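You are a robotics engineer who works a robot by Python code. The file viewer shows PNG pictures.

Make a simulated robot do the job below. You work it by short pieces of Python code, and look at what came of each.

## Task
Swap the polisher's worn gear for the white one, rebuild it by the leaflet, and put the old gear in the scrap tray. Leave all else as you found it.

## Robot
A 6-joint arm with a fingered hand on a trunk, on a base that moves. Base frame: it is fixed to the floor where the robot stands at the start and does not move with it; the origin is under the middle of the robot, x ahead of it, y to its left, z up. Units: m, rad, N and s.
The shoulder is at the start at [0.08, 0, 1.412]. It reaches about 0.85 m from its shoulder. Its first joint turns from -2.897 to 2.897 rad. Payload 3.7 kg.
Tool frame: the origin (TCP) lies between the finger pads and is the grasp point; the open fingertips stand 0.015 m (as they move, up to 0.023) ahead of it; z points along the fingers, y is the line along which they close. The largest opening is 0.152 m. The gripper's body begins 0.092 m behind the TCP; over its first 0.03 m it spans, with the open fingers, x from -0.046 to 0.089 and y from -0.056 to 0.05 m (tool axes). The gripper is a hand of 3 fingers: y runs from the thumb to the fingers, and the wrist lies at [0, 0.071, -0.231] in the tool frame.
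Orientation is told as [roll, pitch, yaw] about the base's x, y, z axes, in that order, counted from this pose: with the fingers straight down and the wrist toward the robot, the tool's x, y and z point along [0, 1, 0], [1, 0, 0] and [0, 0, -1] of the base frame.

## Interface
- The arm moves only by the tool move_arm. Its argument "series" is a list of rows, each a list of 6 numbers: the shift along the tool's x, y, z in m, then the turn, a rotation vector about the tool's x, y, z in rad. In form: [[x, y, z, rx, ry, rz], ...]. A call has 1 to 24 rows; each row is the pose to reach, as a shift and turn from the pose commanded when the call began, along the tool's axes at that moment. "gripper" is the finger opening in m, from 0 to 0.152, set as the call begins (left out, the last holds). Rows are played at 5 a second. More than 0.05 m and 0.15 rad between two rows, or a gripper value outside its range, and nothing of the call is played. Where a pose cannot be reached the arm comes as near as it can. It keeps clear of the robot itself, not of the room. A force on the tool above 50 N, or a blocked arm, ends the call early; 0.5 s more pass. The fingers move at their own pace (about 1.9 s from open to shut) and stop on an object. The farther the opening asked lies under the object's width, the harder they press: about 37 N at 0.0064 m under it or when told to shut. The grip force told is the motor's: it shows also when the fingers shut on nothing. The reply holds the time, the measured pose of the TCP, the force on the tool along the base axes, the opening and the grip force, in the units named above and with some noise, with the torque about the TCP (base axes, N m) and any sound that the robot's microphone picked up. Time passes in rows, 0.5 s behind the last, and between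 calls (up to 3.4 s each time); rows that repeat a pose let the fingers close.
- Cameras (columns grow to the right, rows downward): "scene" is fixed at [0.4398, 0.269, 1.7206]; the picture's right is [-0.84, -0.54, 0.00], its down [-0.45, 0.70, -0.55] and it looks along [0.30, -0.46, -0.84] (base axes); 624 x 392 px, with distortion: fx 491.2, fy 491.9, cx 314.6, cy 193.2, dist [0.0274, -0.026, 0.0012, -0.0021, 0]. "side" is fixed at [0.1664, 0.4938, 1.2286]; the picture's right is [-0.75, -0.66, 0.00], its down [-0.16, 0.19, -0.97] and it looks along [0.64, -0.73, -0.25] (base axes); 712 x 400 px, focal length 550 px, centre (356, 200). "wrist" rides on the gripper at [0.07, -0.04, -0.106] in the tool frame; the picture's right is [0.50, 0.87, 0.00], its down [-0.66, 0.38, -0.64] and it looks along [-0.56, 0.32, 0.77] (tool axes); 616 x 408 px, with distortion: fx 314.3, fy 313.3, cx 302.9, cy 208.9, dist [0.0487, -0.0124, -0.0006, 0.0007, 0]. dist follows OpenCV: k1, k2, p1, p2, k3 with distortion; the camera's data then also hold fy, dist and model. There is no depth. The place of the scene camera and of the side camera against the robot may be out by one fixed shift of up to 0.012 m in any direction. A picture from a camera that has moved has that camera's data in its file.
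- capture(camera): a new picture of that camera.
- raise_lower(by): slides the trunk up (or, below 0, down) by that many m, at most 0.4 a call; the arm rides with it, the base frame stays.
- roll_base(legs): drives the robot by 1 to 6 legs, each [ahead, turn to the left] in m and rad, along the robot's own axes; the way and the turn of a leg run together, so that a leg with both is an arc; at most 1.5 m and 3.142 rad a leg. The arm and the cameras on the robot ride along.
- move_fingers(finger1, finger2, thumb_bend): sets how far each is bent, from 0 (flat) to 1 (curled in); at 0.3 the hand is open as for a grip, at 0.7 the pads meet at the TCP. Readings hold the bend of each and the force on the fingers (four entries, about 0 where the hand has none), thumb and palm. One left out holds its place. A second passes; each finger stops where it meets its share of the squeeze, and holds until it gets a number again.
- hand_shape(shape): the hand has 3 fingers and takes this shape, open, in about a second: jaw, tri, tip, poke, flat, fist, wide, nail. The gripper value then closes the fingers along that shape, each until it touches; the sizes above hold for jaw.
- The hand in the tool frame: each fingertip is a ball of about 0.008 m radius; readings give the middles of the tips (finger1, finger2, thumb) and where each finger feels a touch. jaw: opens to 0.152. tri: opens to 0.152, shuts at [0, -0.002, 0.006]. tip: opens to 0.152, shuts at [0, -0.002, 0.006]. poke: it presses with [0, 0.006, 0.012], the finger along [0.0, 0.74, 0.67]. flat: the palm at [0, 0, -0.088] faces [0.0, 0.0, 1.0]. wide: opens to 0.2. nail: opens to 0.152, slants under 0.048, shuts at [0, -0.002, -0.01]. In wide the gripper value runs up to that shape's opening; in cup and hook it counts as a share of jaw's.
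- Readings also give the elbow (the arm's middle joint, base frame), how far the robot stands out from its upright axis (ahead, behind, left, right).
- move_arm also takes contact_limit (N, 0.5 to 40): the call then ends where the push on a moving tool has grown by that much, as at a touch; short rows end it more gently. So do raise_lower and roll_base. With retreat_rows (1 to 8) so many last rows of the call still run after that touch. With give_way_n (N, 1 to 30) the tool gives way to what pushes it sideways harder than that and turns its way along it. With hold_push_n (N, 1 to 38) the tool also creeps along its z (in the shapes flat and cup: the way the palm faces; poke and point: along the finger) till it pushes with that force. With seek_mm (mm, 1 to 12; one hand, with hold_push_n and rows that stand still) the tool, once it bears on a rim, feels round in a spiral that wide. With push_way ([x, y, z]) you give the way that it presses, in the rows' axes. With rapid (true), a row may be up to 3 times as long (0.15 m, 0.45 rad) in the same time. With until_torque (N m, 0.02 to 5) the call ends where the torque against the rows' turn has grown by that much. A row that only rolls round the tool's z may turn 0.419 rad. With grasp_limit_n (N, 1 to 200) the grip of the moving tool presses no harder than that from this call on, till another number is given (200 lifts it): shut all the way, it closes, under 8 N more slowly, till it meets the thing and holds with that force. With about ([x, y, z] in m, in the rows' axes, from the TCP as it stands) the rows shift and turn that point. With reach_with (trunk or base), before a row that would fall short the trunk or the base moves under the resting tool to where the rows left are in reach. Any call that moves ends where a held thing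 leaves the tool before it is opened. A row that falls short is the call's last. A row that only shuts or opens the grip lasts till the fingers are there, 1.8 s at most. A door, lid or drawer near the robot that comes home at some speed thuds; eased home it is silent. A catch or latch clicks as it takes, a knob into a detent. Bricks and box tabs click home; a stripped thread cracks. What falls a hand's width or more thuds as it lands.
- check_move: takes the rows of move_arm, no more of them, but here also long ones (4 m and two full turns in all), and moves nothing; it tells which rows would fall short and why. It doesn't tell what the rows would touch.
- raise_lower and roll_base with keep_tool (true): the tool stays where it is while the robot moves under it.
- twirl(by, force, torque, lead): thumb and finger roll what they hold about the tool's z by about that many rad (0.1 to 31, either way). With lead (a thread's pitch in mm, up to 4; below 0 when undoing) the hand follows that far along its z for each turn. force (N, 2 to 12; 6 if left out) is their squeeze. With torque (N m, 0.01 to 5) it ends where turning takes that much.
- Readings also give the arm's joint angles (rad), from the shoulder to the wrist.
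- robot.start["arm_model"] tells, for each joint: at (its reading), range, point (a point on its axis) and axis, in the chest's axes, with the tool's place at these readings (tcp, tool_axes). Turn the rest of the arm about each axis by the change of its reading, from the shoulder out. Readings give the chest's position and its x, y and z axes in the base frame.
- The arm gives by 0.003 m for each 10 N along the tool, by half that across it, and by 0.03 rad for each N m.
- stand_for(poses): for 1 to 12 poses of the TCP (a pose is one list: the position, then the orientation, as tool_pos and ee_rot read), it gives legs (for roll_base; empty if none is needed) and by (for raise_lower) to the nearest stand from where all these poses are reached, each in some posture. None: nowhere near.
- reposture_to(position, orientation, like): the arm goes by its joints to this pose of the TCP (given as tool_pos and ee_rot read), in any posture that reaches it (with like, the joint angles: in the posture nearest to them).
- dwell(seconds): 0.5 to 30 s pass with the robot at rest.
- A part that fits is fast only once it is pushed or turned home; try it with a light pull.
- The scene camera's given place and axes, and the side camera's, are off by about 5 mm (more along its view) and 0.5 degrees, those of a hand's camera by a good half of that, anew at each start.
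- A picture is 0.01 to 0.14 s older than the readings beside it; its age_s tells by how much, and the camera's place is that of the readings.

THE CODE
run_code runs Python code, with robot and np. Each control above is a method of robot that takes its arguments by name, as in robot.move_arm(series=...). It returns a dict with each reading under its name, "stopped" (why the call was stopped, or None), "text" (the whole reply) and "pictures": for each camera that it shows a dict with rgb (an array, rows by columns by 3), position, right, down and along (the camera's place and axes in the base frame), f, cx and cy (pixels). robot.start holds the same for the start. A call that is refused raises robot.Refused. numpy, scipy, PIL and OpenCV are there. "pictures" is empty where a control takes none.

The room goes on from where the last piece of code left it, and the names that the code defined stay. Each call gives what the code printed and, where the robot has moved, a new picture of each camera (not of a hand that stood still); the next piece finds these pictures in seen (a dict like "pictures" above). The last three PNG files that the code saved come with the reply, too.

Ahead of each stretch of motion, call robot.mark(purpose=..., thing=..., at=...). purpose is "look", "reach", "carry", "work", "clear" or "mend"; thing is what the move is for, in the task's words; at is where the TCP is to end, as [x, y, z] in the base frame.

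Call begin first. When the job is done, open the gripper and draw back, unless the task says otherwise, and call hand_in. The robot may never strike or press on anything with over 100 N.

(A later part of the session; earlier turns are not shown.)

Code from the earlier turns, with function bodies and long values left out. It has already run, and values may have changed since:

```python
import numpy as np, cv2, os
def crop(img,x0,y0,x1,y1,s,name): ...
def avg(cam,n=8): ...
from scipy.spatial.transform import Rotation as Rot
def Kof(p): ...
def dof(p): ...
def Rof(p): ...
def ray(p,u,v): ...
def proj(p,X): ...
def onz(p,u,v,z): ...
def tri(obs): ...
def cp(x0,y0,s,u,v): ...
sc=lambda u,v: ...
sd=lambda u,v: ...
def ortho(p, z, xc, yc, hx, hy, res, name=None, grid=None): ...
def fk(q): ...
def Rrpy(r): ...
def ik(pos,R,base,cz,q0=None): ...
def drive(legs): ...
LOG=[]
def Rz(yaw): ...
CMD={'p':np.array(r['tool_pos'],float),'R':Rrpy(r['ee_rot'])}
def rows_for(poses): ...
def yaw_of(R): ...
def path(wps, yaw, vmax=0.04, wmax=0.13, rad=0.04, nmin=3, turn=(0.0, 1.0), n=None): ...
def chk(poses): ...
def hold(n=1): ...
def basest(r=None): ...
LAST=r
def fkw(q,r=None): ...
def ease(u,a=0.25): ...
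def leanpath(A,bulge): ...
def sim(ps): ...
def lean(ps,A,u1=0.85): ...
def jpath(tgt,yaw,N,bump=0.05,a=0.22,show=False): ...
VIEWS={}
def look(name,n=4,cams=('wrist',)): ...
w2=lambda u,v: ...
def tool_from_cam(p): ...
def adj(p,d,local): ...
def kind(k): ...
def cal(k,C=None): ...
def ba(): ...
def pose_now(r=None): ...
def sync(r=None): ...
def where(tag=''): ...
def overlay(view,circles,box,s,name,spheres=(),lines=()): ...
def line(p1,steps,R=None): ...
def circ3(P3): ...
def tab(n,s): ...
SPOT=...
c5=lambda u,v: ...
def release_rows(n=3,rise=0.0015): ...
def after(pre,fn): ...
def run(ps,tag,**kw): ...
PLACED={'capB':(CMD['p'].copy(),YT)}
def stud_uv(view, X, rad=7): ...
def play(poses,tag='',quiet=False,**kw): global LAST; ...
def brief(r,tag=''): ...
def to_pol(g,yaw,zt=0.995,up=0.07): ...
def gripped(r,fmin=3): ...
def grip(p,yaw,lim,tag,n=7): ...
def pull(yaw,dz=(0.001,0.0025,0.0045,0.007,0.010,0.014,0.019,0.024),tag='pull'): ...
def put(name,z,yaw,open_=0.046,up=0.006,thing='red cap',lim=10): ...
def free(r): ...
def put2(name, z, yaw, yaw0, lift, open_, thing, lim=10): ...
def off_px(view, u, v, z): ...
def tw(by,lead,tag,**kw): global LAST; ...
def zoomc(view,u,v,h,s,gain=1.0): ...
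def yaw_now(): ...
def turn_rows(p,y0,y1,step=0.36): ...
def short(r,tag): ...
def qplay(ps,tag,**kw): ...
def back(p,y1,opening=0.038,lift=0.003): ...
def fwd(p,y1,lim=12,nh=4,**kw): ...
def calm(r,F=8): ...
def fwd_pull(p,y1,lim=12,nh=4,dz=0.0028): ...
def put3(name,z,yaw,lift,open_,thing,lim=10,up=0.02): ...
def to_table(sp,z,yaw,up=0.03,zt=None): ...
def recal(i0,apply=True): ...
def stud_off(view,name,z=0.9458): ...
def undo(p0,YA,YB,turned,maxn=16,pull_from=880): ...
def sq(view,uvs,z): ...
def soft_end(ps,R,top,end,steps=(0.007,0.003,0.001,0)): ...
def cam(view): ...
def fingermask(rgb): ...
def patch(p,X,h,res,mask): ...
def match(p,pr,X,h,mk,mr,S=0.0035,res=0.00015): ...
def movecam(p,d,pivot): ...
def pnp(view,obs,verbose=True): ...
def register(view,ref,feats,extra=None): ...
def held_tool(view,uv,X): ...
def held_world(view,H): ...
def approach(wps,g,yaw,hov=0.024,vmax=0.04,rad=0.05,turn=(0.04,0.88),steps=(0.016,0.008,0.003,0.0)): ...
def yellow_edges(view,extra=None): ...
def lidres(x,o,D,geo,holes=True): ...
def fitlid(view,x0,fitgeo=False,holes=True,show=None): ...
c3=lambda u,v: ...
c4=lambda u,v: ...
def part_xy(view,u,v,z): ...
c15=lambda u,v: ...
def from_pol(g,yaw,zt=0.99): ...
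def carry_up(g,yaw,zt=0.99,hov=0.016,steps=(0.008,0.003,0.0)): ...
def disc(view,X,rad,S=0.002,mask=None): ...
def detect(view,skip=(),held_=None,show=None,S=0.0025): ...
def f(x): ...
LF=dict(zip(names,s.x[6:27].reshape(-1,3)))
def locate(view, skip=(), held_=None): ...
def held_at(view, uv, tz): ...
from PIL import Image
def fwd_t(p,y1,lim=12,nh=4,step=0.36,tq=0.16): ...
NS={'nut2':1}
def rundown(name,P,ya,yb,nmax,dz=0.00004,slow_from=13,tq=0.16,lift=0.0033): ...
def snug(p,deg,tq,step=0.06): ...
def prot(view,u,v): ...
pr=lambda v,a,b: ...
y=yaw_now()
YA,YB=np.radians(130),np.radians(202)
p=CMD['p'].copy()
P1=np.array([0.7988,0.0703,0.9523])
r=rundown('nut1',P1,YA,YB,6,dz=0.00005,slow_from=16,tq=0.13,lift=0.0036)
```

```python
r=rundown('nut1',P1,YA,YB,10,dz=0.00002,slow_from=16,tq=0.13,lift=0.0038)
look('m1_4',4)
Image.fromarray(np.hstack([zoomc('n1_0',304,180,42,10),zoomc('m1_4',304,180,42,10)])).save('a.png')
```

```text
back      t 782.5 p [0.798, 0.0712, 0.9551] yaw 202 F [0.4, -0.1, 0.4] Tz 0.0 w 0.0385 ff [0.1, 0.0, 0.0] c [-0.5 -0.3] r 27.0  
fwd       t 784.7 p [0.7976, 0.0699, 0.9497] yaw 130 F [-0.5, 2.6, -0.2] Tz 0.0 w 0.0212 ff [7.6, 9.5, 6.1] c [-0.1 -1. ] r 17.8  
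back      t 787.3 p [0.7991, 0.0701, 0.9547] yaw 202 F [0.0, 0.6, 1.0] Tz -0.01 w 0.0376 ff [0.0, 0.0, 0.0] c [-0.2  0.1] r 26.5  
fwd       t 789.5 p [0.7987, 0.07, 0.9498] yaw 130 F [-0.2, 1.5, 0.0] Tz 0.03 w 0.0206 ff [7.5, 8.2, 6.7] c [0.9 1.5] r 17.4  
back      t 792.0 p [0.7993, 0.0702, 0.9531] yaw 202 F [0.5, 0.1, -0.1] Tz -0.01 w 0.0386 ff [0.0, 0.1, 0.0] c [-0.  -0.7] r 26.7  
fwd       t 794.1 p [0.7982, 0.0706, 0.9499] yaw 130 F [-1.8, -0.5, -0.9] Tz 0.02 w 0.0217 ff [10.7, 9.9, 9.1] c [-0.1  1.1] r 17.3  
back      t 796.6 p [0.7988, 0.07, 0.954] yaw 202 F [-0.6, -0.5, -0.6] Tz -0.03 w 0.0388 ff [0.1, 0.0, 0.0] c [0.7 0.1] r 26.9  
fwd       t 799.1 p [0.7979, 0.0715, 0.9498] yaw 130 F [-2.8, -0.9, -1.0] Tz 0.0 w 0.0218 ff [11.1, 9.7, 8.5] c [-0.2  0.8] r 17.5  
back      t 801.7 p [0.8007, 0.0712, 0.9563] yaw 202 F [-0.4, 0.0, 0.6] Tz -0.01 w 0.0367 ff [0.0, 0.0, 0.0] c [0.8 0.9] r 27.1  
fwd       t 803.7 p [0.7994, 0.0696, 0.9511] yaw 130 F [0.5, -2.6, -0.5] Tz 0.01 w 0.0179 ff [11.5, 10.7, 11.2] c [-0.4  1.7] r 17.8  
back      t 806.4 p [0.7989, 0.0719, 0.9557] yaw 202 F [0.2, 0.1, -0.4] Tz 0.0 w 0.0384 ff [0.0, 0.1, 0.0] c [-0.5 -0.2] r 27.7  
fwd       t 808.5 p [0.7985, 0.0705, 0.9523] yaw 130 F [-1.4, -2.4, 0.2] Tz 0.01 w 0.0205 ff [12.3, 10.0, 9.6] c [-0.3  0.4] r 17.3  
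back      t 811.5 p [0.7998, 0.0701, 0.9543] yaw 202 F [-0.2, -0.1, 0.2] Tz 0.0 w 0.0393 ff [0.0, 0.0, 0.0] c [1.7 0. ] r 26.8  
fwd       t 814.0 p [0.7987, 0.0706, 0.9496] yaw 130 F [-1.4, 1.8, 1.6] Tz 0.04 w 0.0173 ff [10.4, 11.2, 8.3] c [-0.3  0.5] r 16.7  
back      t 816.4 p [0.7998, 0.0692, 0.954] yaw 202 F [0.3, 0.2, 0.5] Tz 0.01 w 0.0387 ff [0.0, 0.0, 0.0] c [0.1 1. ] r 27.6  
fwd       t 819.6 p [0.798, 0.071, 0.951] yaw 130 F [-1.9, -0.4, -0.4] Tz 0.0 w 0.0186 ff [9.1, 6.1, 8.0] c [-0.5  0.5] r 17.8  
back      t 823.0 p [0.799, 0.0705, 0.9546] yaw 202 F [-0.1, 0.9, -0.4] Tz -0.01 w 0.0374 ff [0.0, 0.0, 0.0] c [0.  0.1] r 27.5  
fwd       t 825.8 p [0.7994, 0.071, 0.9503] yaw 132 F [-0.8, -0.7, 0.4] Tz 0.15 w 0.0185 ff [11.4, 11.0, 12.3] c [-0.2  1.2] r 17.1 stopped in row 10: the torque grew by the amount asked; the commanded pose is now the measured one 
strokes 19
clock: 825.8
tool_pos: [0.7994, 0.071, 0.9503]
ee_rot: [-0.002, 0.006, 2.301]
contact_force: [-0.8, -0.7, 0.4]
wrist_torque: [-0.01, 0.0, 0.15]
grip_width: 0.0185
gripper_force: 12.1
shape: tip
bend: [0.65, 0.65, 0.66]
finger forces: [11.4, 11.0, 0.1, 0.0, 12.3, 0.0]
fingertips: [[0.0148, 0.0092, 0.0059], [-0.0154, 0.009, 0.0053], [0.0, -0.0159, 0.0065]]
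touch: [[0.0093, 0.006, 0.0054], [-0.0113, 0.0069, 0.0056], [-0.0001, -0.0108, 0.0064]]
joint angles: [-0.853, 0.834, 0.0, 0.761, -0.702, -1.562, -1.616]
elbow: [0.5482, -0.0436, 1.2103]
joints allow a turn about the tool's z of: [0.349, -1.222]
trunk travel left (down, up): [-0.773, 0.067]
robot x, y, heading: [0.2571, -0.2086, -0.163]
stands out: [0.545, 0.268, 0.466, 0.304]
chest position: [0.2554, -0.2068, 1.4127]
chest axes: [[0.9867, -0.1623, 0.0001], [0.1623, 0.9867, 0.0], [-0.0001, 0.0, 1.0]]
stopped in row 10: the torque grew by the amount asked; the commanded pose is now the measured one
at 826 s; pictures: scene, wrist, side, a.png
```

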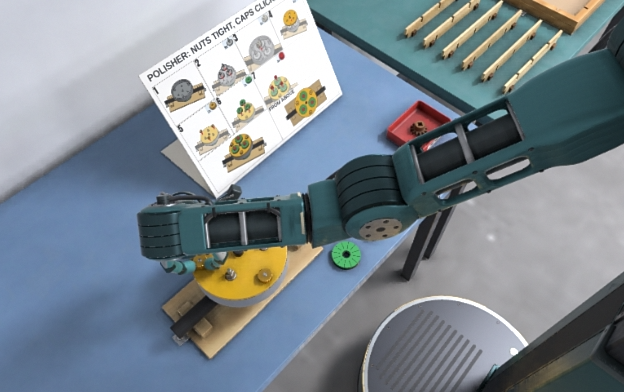

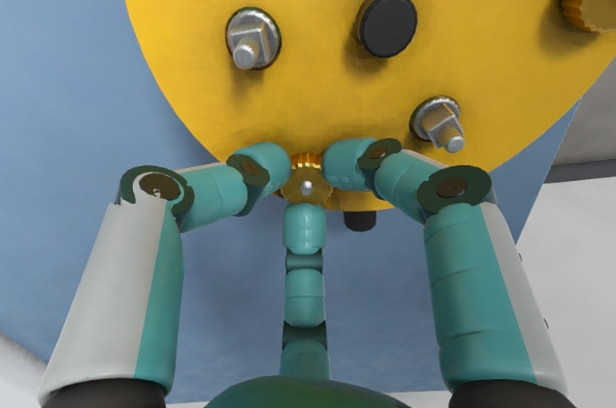

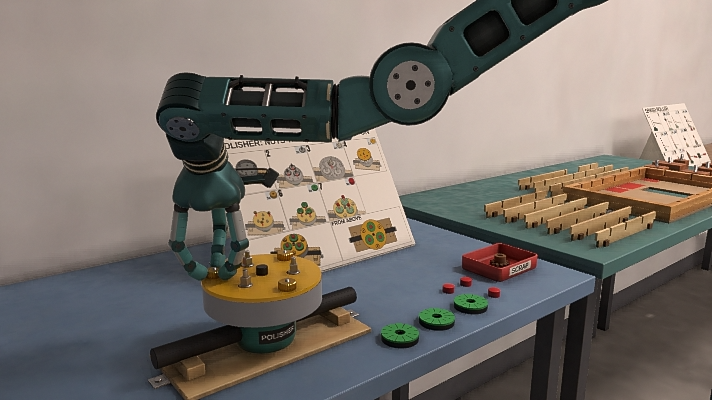

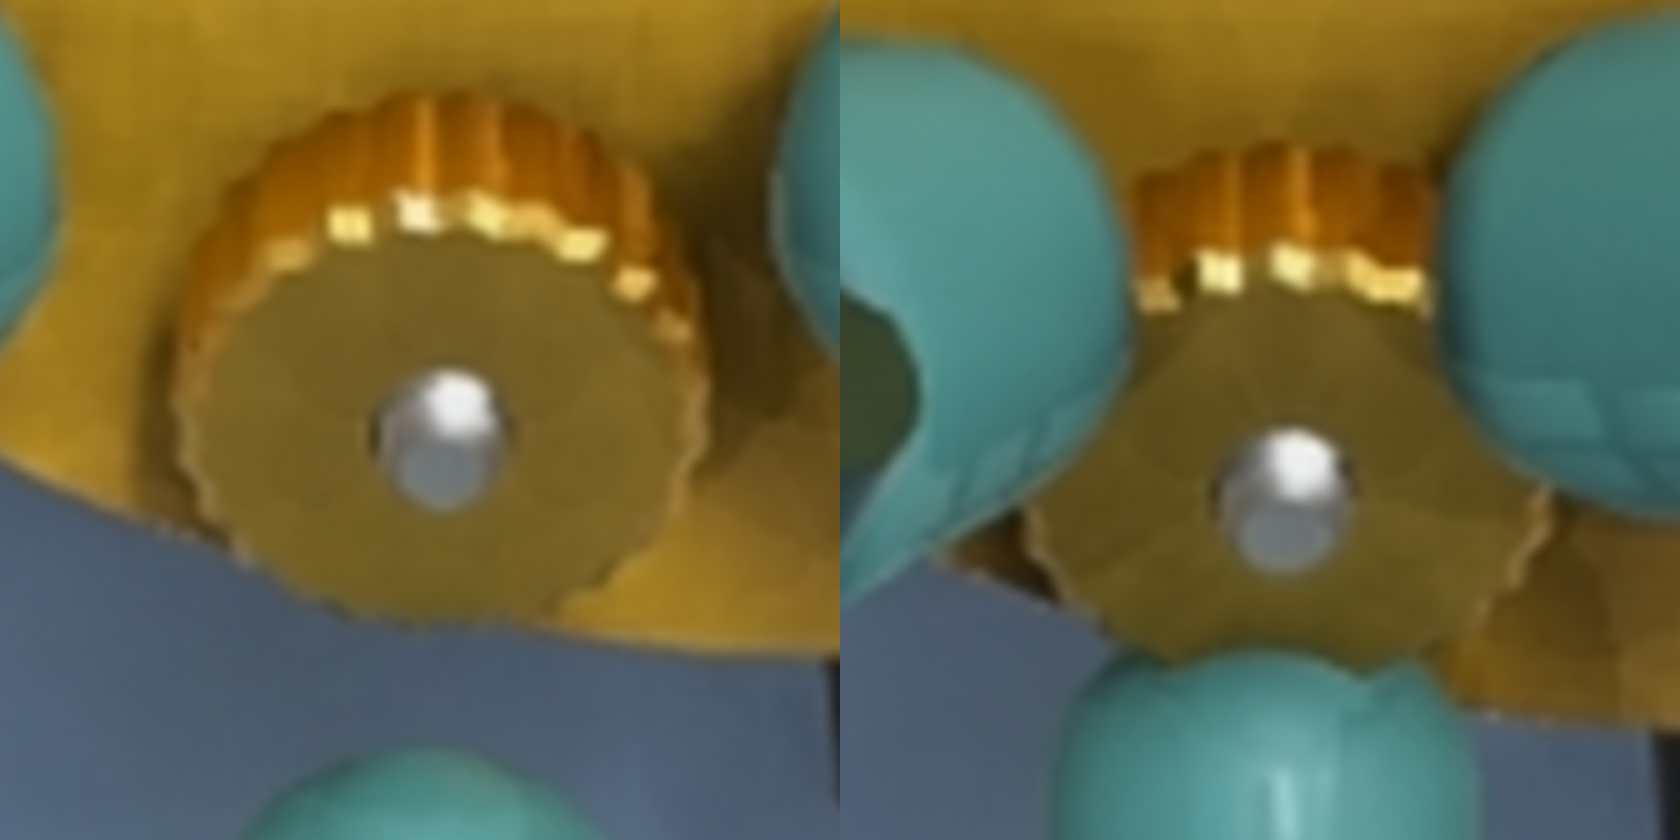

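```python
p=CMD['p']+[0,0,-0.0003]
Q,es=sim([(p,Rz(np.radians(a))) for a in (130,127,124,122)]);print(es)
deg=9 if max(es)<0.001 else 5
r=snug(p,deg,0.07,step=0.04);print(r['text'])
look('m1_5',4)
Image.fromarray(np.hstack([zoomc('m1_4',304,180,42,10),zoomc('m1_5',304,180,42,10)])).save('a.png')
```

```text
n 4 err 0.0 q6min -1.59 q7 -1.58 -1.42 elbow 0.55 step 0.0 0.052
[np.float64(9.155622370507578e-10), np.float64(2.08503099245247e-12), np.float64(1.8439301130403368e-10), np.float64(2.8567822607429854e-10)]
snug      t 827.1 p [0.7994, 0.0709, 0.9503] yaw 126 F [0.3, -1.5, 0.3] Tz 0.16 w 0.0184 ff [11.7, 11.1, 12.1] c [0.1 1.4] r 17.3 stopped in row 4: the torque grew by the amount asked; the commanded pose is now the measured one 
clock: 827.1
tool_pos: [0.7994, 0.0709, 0.9503]
ee_rot: [-0.003, 0.004, 2.197]
contact_force: [0.3, -1.5, 0.3]
wrist_torque: [-0.03, 0.01, 0.16]
grip_width: 0.0184
gripper_force: 11.5
shape: tip
bend: [0.65, 0.65, 0.66]
finger forces: [11.7, 11.1, 0.0, 0.0, 12.1, 0.0]
fingertips: [[0.0156, 0.0089, 0.0061], [-0.0154, 0.009, 0.0053], [0.0, -0.0159, 0.0065]]
touch: [[0.0112, 0.0068, 0.0056], [-0.0105, 0.0054, 0.0061], [-0.0001, -0.0117, 0.0061]]
joint angles: [-0.853, 0.88, 0.0, 0.667, -0.703, -1.592, -1.503]
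elbow: [0.5541, -0.0353, 1.2204]
joints allow a turn about the tool's z of: [0.175, -1.396]
trunk travel left (down, up): [-0.773, 0.067]
robot x, y, heading: [0.2571, -0.2086, -0.163]
stands out: [0.544, 0.268, 0.472, 0.304]
chest position: [0.2553, -0.207, 1.4127]
chest axes: [[0.9868, -0.1622, 0.0001], [0.1622, 0.9868, 0.0001], [-0.0001, -0.0001, 1.0]]
stopped in row 4: the torque grew by the amount asked; the commanded pose is now the measured one
at 827 s; pictures: scene, wrist, side, a.png
```

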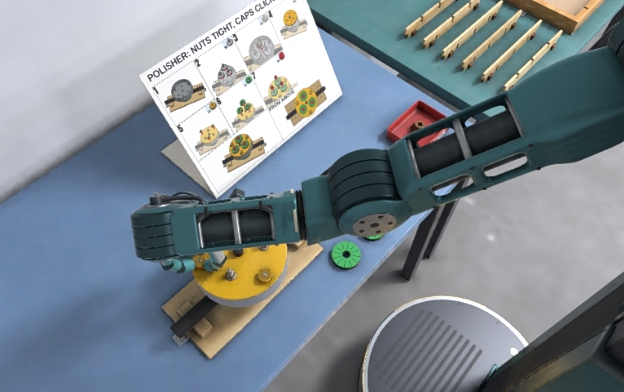

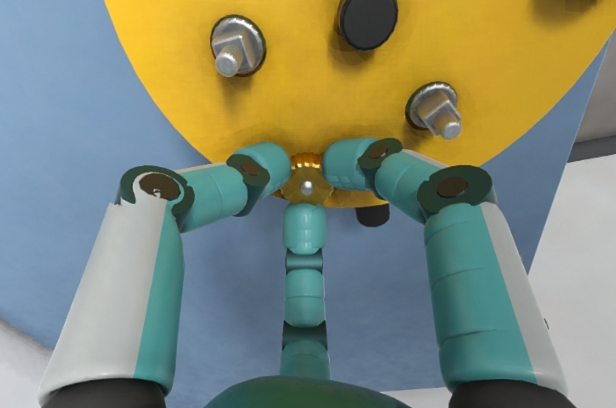

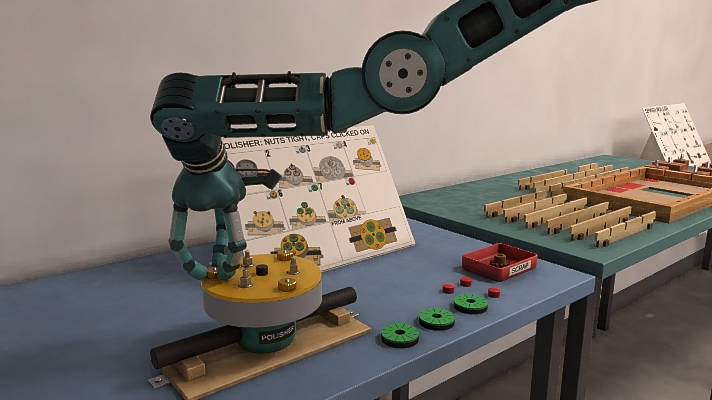

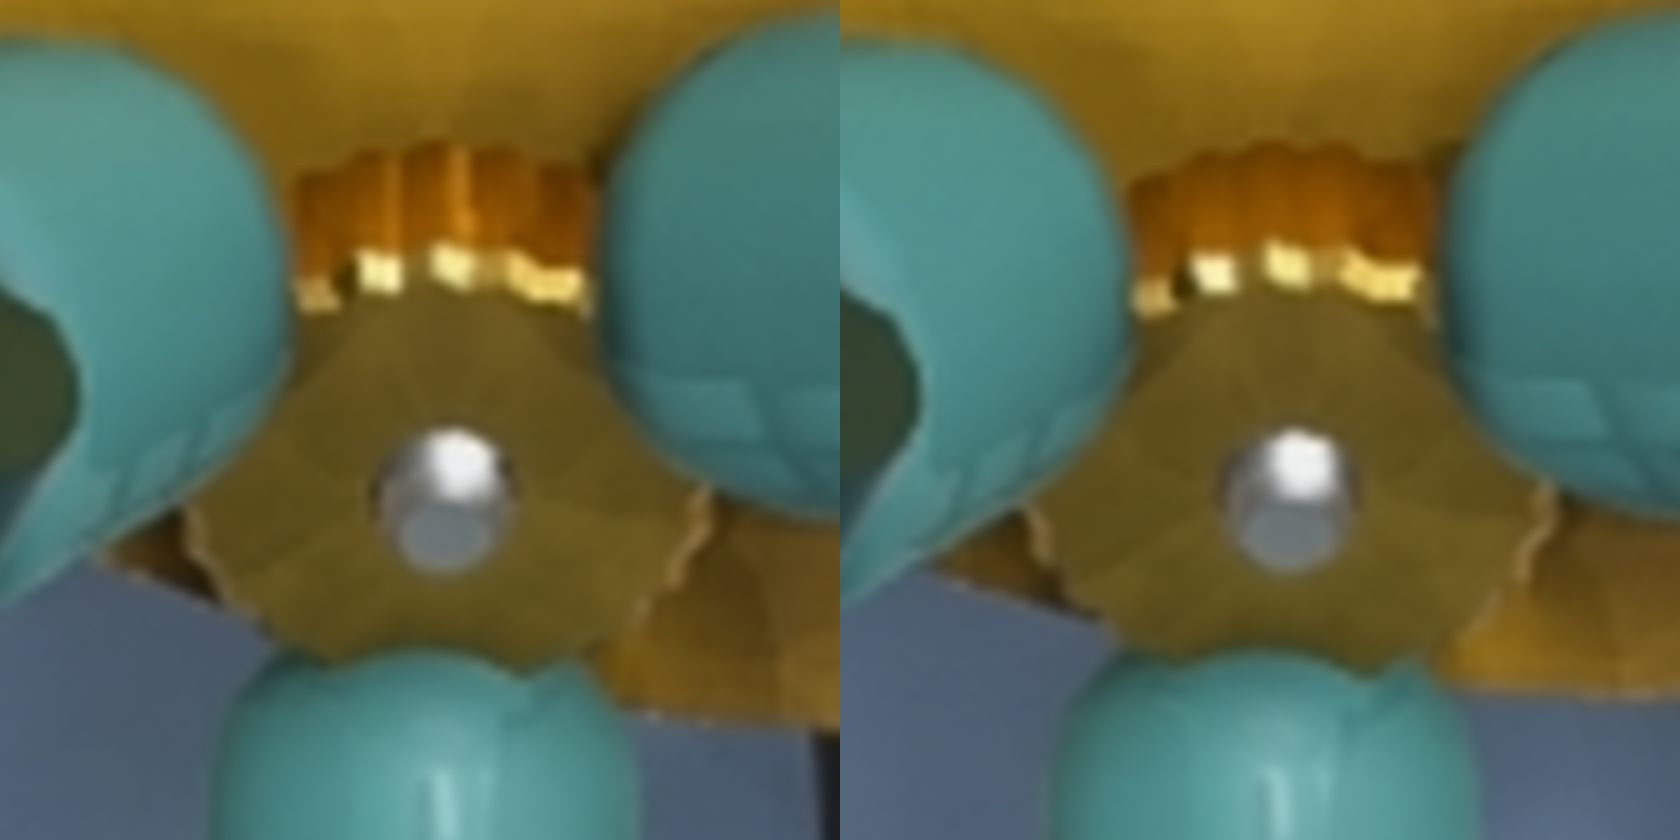

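```python
print(PLACED,SPOT)
for k in ('put_padC','put_padA','put_padB','w25','w23','w20'):
    v=VIEWS[k];a,Rt=tool_from_cam(v);print(k,a,np.degrees(np.arctan2(Rt[1,1],Rt[0,1]))%360,v.get('cmd',(None,))[0])
MARK=len(LOG)
robot.mark(purpose='clear',thing='nut',at=[0.799,0.071,0.98])
r=play([(CMD['p']+[0,0,0.0012*k],CMD['R']) for k in (1,2,3)],'release',gripper=0.040)
look('m1_6',4)
assert free(r)
g=np.array([0.612,-0.1275,0.8367]);p=CMD['p'].copy()
pre=[(p+[0,0,0.010],CMD['R'].copy()),(p+[0,0,0.022],Rz(np.radians(128)))]
ps=after(pre,lambda:approach([[p[0]-0.004,p[1]-0.004,0.990],[0.675,-0.06,0.990],[g[0],g[1],g[2]+0.10]],g+[0,0,0.018],np.radians(140),rad=0.04,turn=(0.0,0.5),hov=0.012,steps=(0.005,0.0)))
Q,es=sim(ps);print(np.round(es,4));print(np.array([q[0] for q in ps]))
```

```text
{'capB': (array([ 0.6497, -0.3292,  0.836 ]), np.float64(2.181661564992912), 'w12'), 'capA': (array([ 0.6416, -0.3815,  0.8382]), np.float64(1.9198621771937625), 'put_capA'), 'capC': (array([ 0.578 , -0.372 ,  0.8382]), np.float64(2.356194490192345), 'put_capC'), 'padB': (array([ 0.5856, -0.2991,  0.8385]), np.float64(2.356194490192345), 'put_padB'), 'padA': (array([ 0.5988, -0.2131,  0.8385]), np.float64(2.356194490192345), 'put_padA'), 'padC': (array([ 0.612 , -0.1271,  0.8388]), np.float64(2.443460952792061), 'put_padC'), 'nut2': (array([ 0.668 , -0.226 ,  0.8385]), np.float64(2.007128639793479), 'put_nut2'), 'nut3': (array([ 0.66 , -0.278,  0.838]), np.float64(1.9722220547535925), 'put_nut3'), 'nut1': (array([ 0.712 , -0.335 ,  0.8382]), np.float64(2.2689280275926285), 'put_nut1'), 'lid': (array([ 0.79  , -0.245 ,  0.8422]), np.float64(2.2689280275926285), 'put_lid')} {'capB': array([ 0.6497, -0.3292]), 'capA': array([ 0.6416, -0.3815]), 'capC': array([ 0.578, -0.372]), 'padB': array([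 0.5856, -0.2991]), 'padA': array([ 0.5988, -0.2131]), 'padC': array([ 0.612 , -0.1271]), 'nut1': array([ 0.712, -0.335]), 'nut2': array([ 0.668, -0.226]), 'nut3': array([ 0.66 , -0.278]), 'lid': array([ 0.79 , -0.245])}
put_padC [ 0.6111 -0.1274  0.8375] 140.14297996865255 [ 0.612  -0.1271  0.8388]
put_padA [ 0.5996 -0.2127  0.8373] 135.05501855713393 [ 0.5988 -0.2131  0.8385]
put_padB [ 0.584  -0.2996  0.8374] 135.32438180853464 [ 0.5856 -0.2991  0.8385]
w25 [0.7406 0.0603 0.9511] 168.90363531530363 [0.7398 0.0602 0.9522]
w23 [0.7998 0.0082 0.9492] 169.16596421868726 [0.7999 0.0098 0.9522]
w20 [ 0.7252 -0.0159  0.9507] 168.98926419015962 [ 0.7245 -0.0165  0.952 ]
release t 828.2 pos [0.7976, 0.0698, 0.9527] rot [-0.004, 0.005, 2.19] F [0.4, -0.2, -1.0] T [0.05, 0.04, -0.02] w 0.038 g 0.0 ff [0.1, 0.0, 0.0, 0.0, 0.0, 0.0] stop None
    read-cmd mm [-1.8 -1.1 -1.2] mrad [-0. -1. -7.] tips [[0.0234, 0.0143, 0.0059], [-0.0234, 0.0135, 0.0056], [-0.0003, -0.027, 0.0066]]
n 17 err 0.0 q6min -1.89 q7 -2.17 -1.54 elbow 0.72 step 0.038 0.045
[0. 0. 0. 0. 0. 0. 0. 0. 0. 0. 0. 0. 0. 0. 0. 0. 0.]
[[ 0.7994  0.0709  0.9639]
 [ 0.7994  0.0709  0.9759]
 [ 0.798   0.0695  0.9807]
 [ 0.7893  0.0604  0.9881]
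 [ 0.7714  0.0416  0.99  ]
 [ 0.7467  0.0156  0.99  ]
 [ 0.7206 -0.0119  0.99  ]
 [ 0.6945 -0.0394  0.9895]
 [ 0.6691 -0.0664  0.9819]
 [ 0.6458 -0.0912  0.9653]
 [ 0.6243 -0.1143  0.9444]
 [ 0.6127 -0.1267  0.9135]
 [ 0.612  -0.1275  0.8875]
 [ 0.612  -0.1275  0.8719]
 [ 0.612  -0.1275  0.8667]
 [ 0.612  -0.1275  0.8597]
 [ 0.612  -0.1275  0.8547]]
at 828 s; pictures: scene, wrist, side
```

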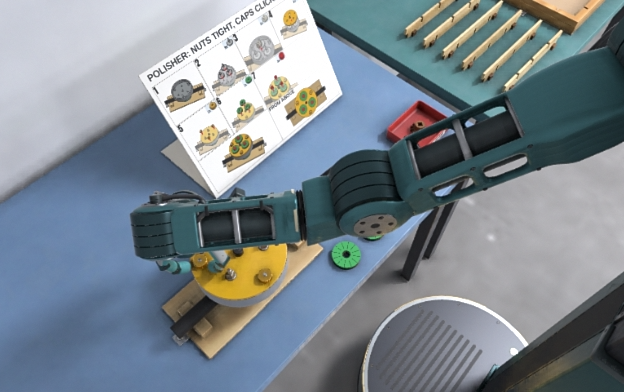

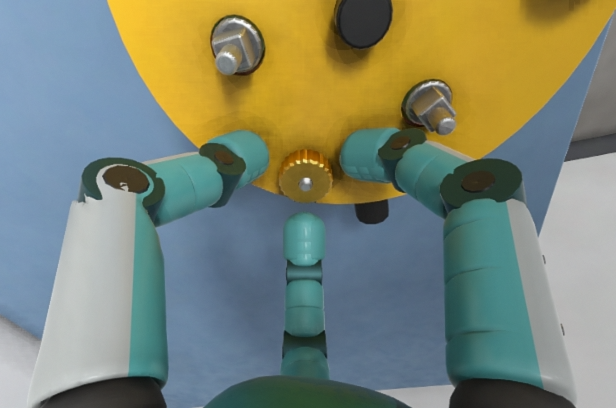

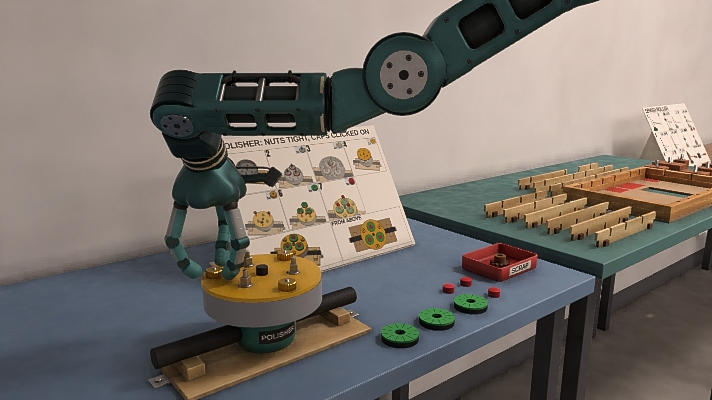

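```python
Re=Rot.from_rotvec([0,0,-0.006]).as_matrix();CMD['R']=Re@CMD['R'];CMD['p']=CMD['p']+[-0.0007,-0.0004,-0.0007]
p=CMD['p'].copy()
MARK=len(LOG)
r=play([(p+[0,0,0.008],CMD['R'].copy()),(p+[0,0,0.019],Rz(np.radians(127))),(p+[-0.002,-0.002,0.028],Rz(np.radians(129)))],'up')
g=np.array([0.6118,-0.1275,0.8372]);p=CMD['p'].copy()
robot.mark(purpose='reach',thing='green pad',at=g.tolist())
ps=approach([[p[0]-0.01,p[1]-0.01,0.990],[0.675,-0.06,0.990],[g[0],g[1],g[2]+0.10]],g,np.radians(140),rad=0.04,turn=(0.0,0.6))
r=run(ps,'to padC',gripper=0.074)
look('gC_0',4)
Image.fromarray(np.hstack([zoomc('put_padC',304,180,105,4),zoomc('gC_0',304,180,105,4)])).save('a.png')
```

```text
up t 829.7 pos [0.7968, 0.069, 0.9819] rot [0.004, 0.006, 2.248] F [-0.2, -0.9, 0.6] T [-0.02, 0.02, 0.01] w 0.0404 g 0.1 ff [0.0, 0.0, 0.0, 0.1, 0.0, 0.1] stop None
    read-cmd mm [0.1 0.5 0.7] mrad [-7. -1. -3.] tips [[0.0248, 0.0148, 0.006], [-0.0249, 0.0149, 0.0056], [0.0001, -0.0284, 0.006]]
n 17 err 0.0 q6min -1.9 q7 -2.17 -1.69 elbow 0.93 step 0.038 0.034
to padC t 833.4 pos [0.615, -0.1279, 0.8366] rot [0.001, 0.001, 2.442] F [0.4, 0.0, -0.2] T [0.01, 0.0, -0.01] w 0.074 g 0.1 ff [0.0, 0.1, 0.0, 0.0, 0.0, 0.1] stop None
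    read-cmd mm [ 3.2 -0.4 -0.6] mrad [-1. -0. -1.] tips [[0.0387, 0.0228, 0.0061], [-0.0389, 0.0226, 0.0061], [-0.0003, -0.0447, 0.006]]
at 833 s; pictures: scene, wrist, side, a.png
```

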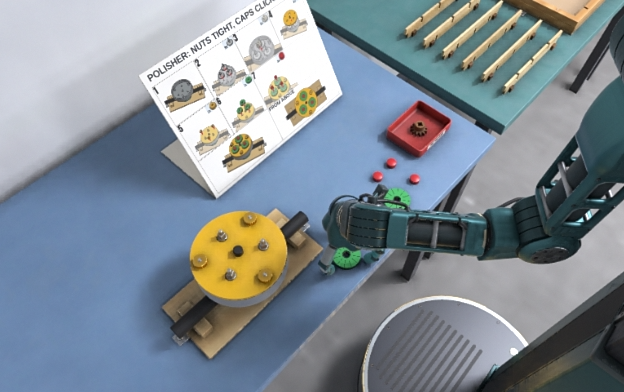

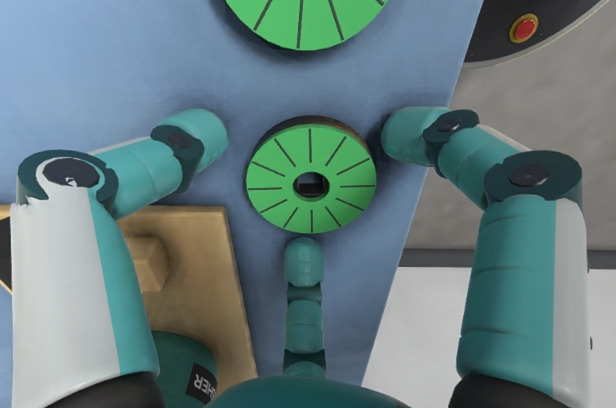

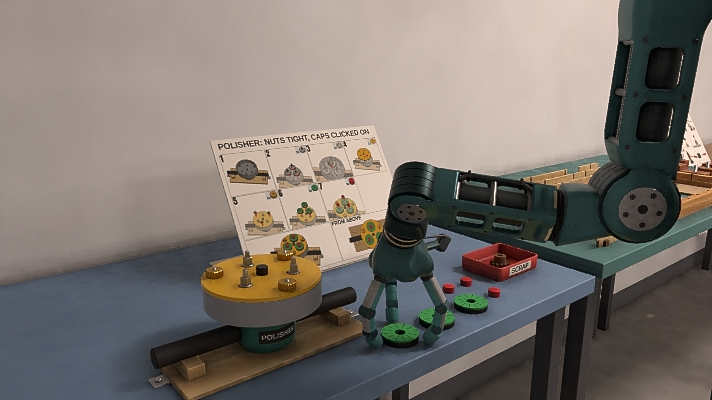

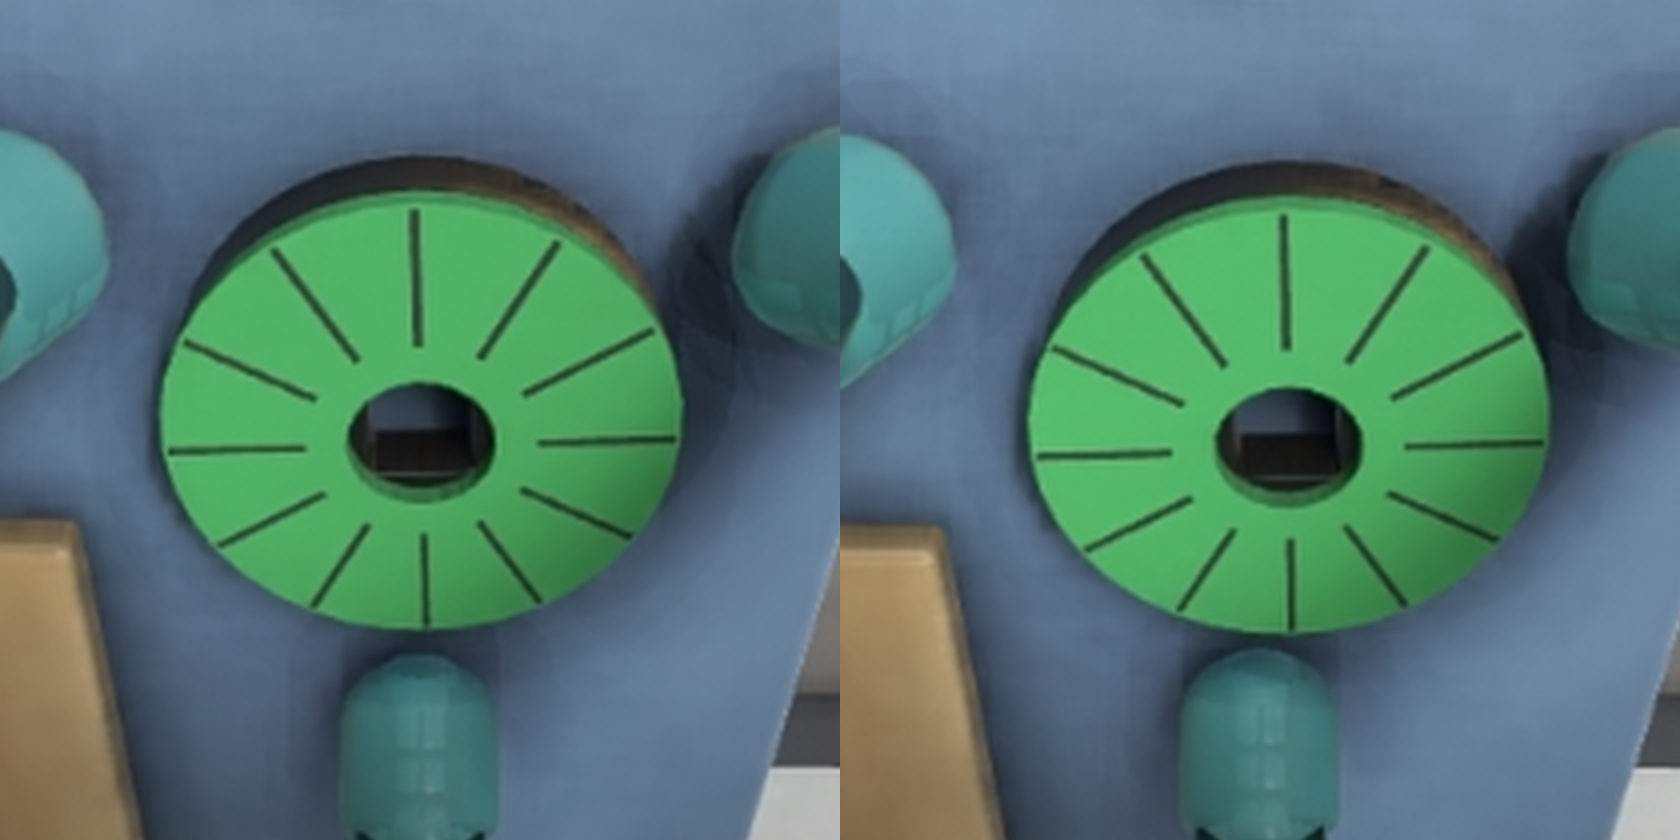

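```python
def padfit(view,ztop=None,tz=None,show=None):
    # centre (tool axes) and angle of the 12 radial lines of a pad under the wrist camera
    v=VIEWS[view];p=cal(view);a,Rt=tool_from_cam(v)
    if tz is None: tz=a[2]-ztop
    res=0.0002;n=200;ax=(np.arange(-n,n)+.5)*res
    XX,YY=np.meshgrid(ax,ax,indexing='ij')
    W=a+np.c_[XX.ravel(),YY.ravel(),np.full(XX.size,tz)]@Rt.T
    uv=proj(p,W).astype(np.float32)
    im=cv2.remap(v['rgb'],uv[:,0].reshape(2*n,2*n),uv[:,1].reshape(2*n,2*n),cv2.INTER_CUBIC).astype(np.float32)
    G=im[...,1];bg=cv2.morphologyEx(G,cv2.MORPH_CLOSE,np.ones((13,13),np.uint8));D=np.clip((bg-G)/np.maximum(bg,20),0,1)
    from scipy.ndimage import map_coordinates
    from scipy.optimize import minimize
    rr=np.linspace(0.0145,0.0255,14)
    def sc(x):
        th=x[2]+np.arange(12)*np.pi/6
        X=x[0]*1e-3+np.outer(np.cos(th),rr)*x[3];Y=x[1]*1e-3+np.outer(np.sin(th),rr)*x[3]
        return -map_coordinates(Ds,[X.ravel()/res+n-.5,Y.ravel()/res+n-.5],order=1).mean()
    Ds=cv2.GaussianBlur(D,(0,0),3)
    best=min(((sc([cx,cy,t,1]),[cx,cy,t]) for cx in np.arange(-5,5.1,1) for cy in np.arange(-5,5.1,1) for t in np.radians(np.arange(0,30,2))),key=lambda q:q[0])[1]
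    Ds=cv2.GaussianBlur(D,(0,0),1.2)
    s=minimize(lambda x:sc(list(x)+[1]),best,method='Nelder-Mead',options=dict(xatol=1e-3,fatol=1e-6,initial_simplex=np.array(best)+np.array([[0,0,0],[.4,0,0],[0,.4,0],[0,0,.015]])))
    c=np.array([s.x[0]*1e-3,s.x[1]*1e-3,tz]);dw=Rt@np.array([np.cos(s.x[2]),np.sin(s.x[2]),0])
    aw=np.degrees(np.arctan2(dw[1],dw[0]))%30
    print(view,'tz %.4f'%tz,'centre tool mm',(c[:2]*1000).round(2),'angle tool %.2f'%(np.degrees(s.x[2])%30),'world %.2f'%aw,'at',(a+Rt@c).round(4),'score %.2f'%-s.fun)
    return c,np.degrees(s.x[2])%30,a+Rt@c,aw
for k in ('w25','w23','w20'): padfit(k,0.9476)
for k in ('put_padC','put_padA','put_padB'): padfit(k,0.831)
c,_,Xp,_=padfit('gC_0',0.831)
o=CMD['R']@np.r_[c[:2],0];print(o)
gp=np.r_[CMD['p'][:2]+o[:2],0.8372]
r=grip(gp,np.radians(140),10,'grip padC',n=5)
look('gC_1',4)
HC=padfit('gC_1',0.831)
Image.fromarray(np.hstack([zoomc('w25',304,180,105,4),zoomc('gC_1',304,180,105,4)])).save('a.png')
```

```text
w25 tz 0.0035 centre tool mm [-0.65  0.95] angle tool 28.76 world 20.14 at [0.7398 0.0612 0.9476] score 0.47
w23 tz 0.0016 centre tool mm [-0.54  0.02] angle tool 1.13 world 18.04 at [0.7999 0.0088 0.9476] score 0.48
w20 tz 0.0031 centre tool mm [-1.02 -1.11] angle tool 22.35 world 26.64 at [ 0.7265 -0.0151  0.9476] score 0.47
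put_padC tz 0.0065 centre tool mm [-0.54  0.26] angle tool 28.56 world 21.58 at [ 0.6112 -0.1268  0.831 ] score 0.48
put_padA tz 0.0063 centre tool mm [-1.43  1.23] angle tool 0.94 world 14.12 at [ 0.5998 -0.2108  0.831 ] score 0.47
put_padB tz 0.0064 centre tool mm [-1.25 -0.89] angle tool 22.25 world 23.08 at [ 0.5856 -0.2994  0.831 ] score 0.48
gC_0 tz 0.0062 centre tool mm [0.61 3.16] angle tool 28.23 world 21.65 at [ 0.6116 -0.1273  0.831 ] score 0.48
[-0.0028  0.0016  0.    ]
grip padC t 834.8 pos [0.6117, -0.1265, 0.838] rot [0.001, 0.001, 2.44] F [0.3, 0.6, 0.3] T [-0.07, 0.0, 0.0] w 0.053 g 10.1 ff [6.8, 7.2, 0.1, 0.0, 6.7, 0.0] stop None
   >> mean force: [-0.01, -0.21, 0.2]
   >> touch: [[0.026, 0.0153, 0.0074], [-0.0248, 0.0156, 0.007], [0.0, -0.0277, 0.0084]]
    read-cmd mm [ 2.7 -0.6  0.8] mrad [-1. -0. -3.] tips [[0.0297, 0.0183, 0.0057], [-0.0304, 0.0168, 0.0058], [-0.0002, -0.0332, 0.0067]]
gC_1 tz 0.0059 centre tool mm [0.69 0.61] angle tool 27.29 world 22.57 at [ 0.6108 -0.1265  0.831 ] score 0.48
at 835 s; pictures: scene, wrist, side, a.png
```

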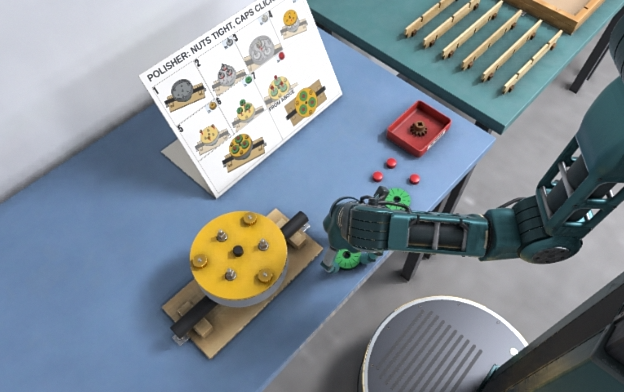

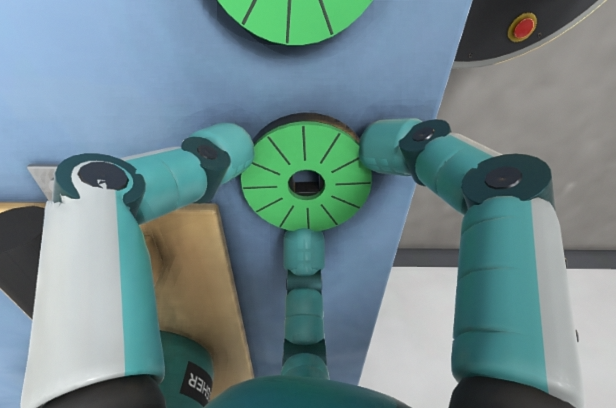

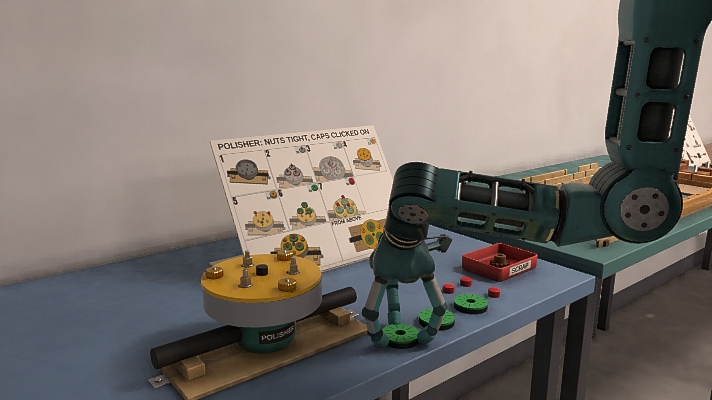

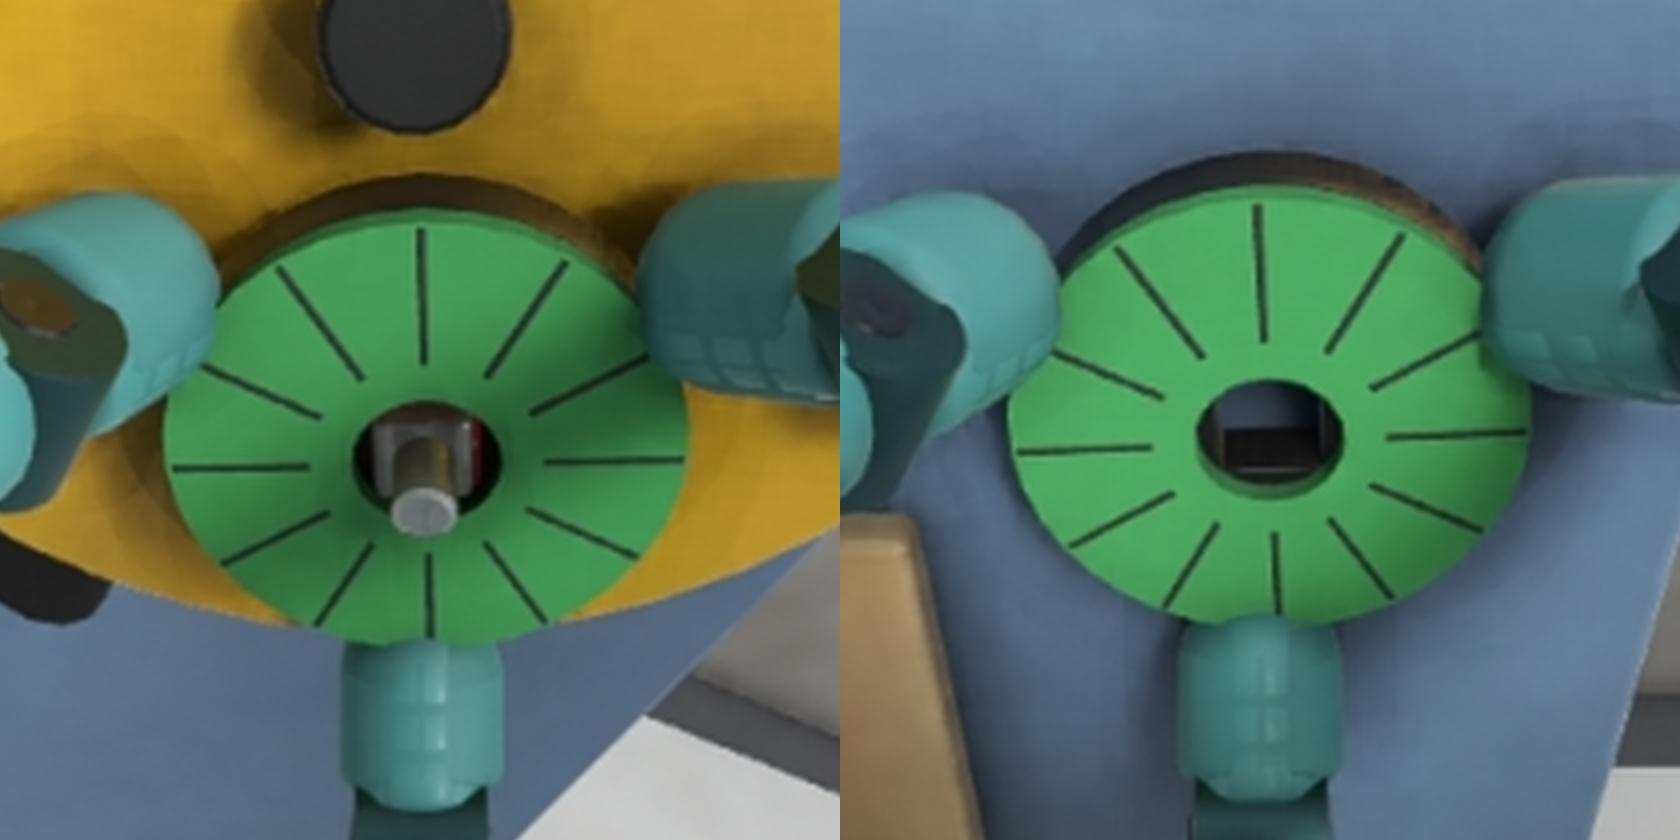

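```python
def sqview(view,name,ang,half=0.0052,z=0.9465):
    c=LF[name];p=cam(view)
    im=ortho(p,z,c[0],c[1],0.014,0.014,0.00005).copy()
    pts=[]
    for k in range(4):
        t=np.radians(ang+45+90*k);x=half*1.35*np.sqrt(2)*np.cos(t);y_=half*1.35*np.sqrt(2)*np.sin(t)
        pts.append([(0.014-y_)/0.00005,(0.014-x)/0.00005])
    cv2.polylines(im,[np.array(pts,np.int32)],True,(255,0,255),1)
    cv2.putText(im,view+' '+name,(5,20),0,0.6,(0,0,0),2)
    return im
# square sides: picture-right direction in the seated views
Image.fromarray(np.hstack([zoomc('w23',304,190,30,9),zoomc('w20',304,190,30,9),zoomc('w25',304,190,30,9)])).save('b.png')
for v in ('m1_6','m2_11','m2_6'):
    try: locate(v,skip=('stud1','stud2','stud3'))
    except Exception as e: print(v,e)
Image.fromarray(np.vstack([np.hstack([sqview('m1_6','pinC',20.14),sqview('m1_6','pinA',18.04),sqview('m2_6','pinB',26.64)])])).save('a.png')
```

```text
m1_6 ['pinA', 'pinC', 'knob'] 126 tcp [0.7988 0.0696 0.9534] d [ 0.5 -0.2 -0.3  0.1  0.   0. ] sig [0.14 0.18 0.21] res px 1.9
m2_11 ['pinB', 'pinC'] 370 tcp [0.6876 0.0323 0.9545] d [ 1.1  0.7  0.4 -1.  -0.8  1.1] sig [0.12 0.18 0.27] res px 0.6
m2_6 ['pinB', 'knob'] 108 tcp [0.6865 0.0328 0.9504] d [-0.9 -0.1  0.3  1.9  0.7 -0.8] sig [0.13 0.19 0.24] res px 0.3
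at 835 s; pictures: b.png, a.png
```

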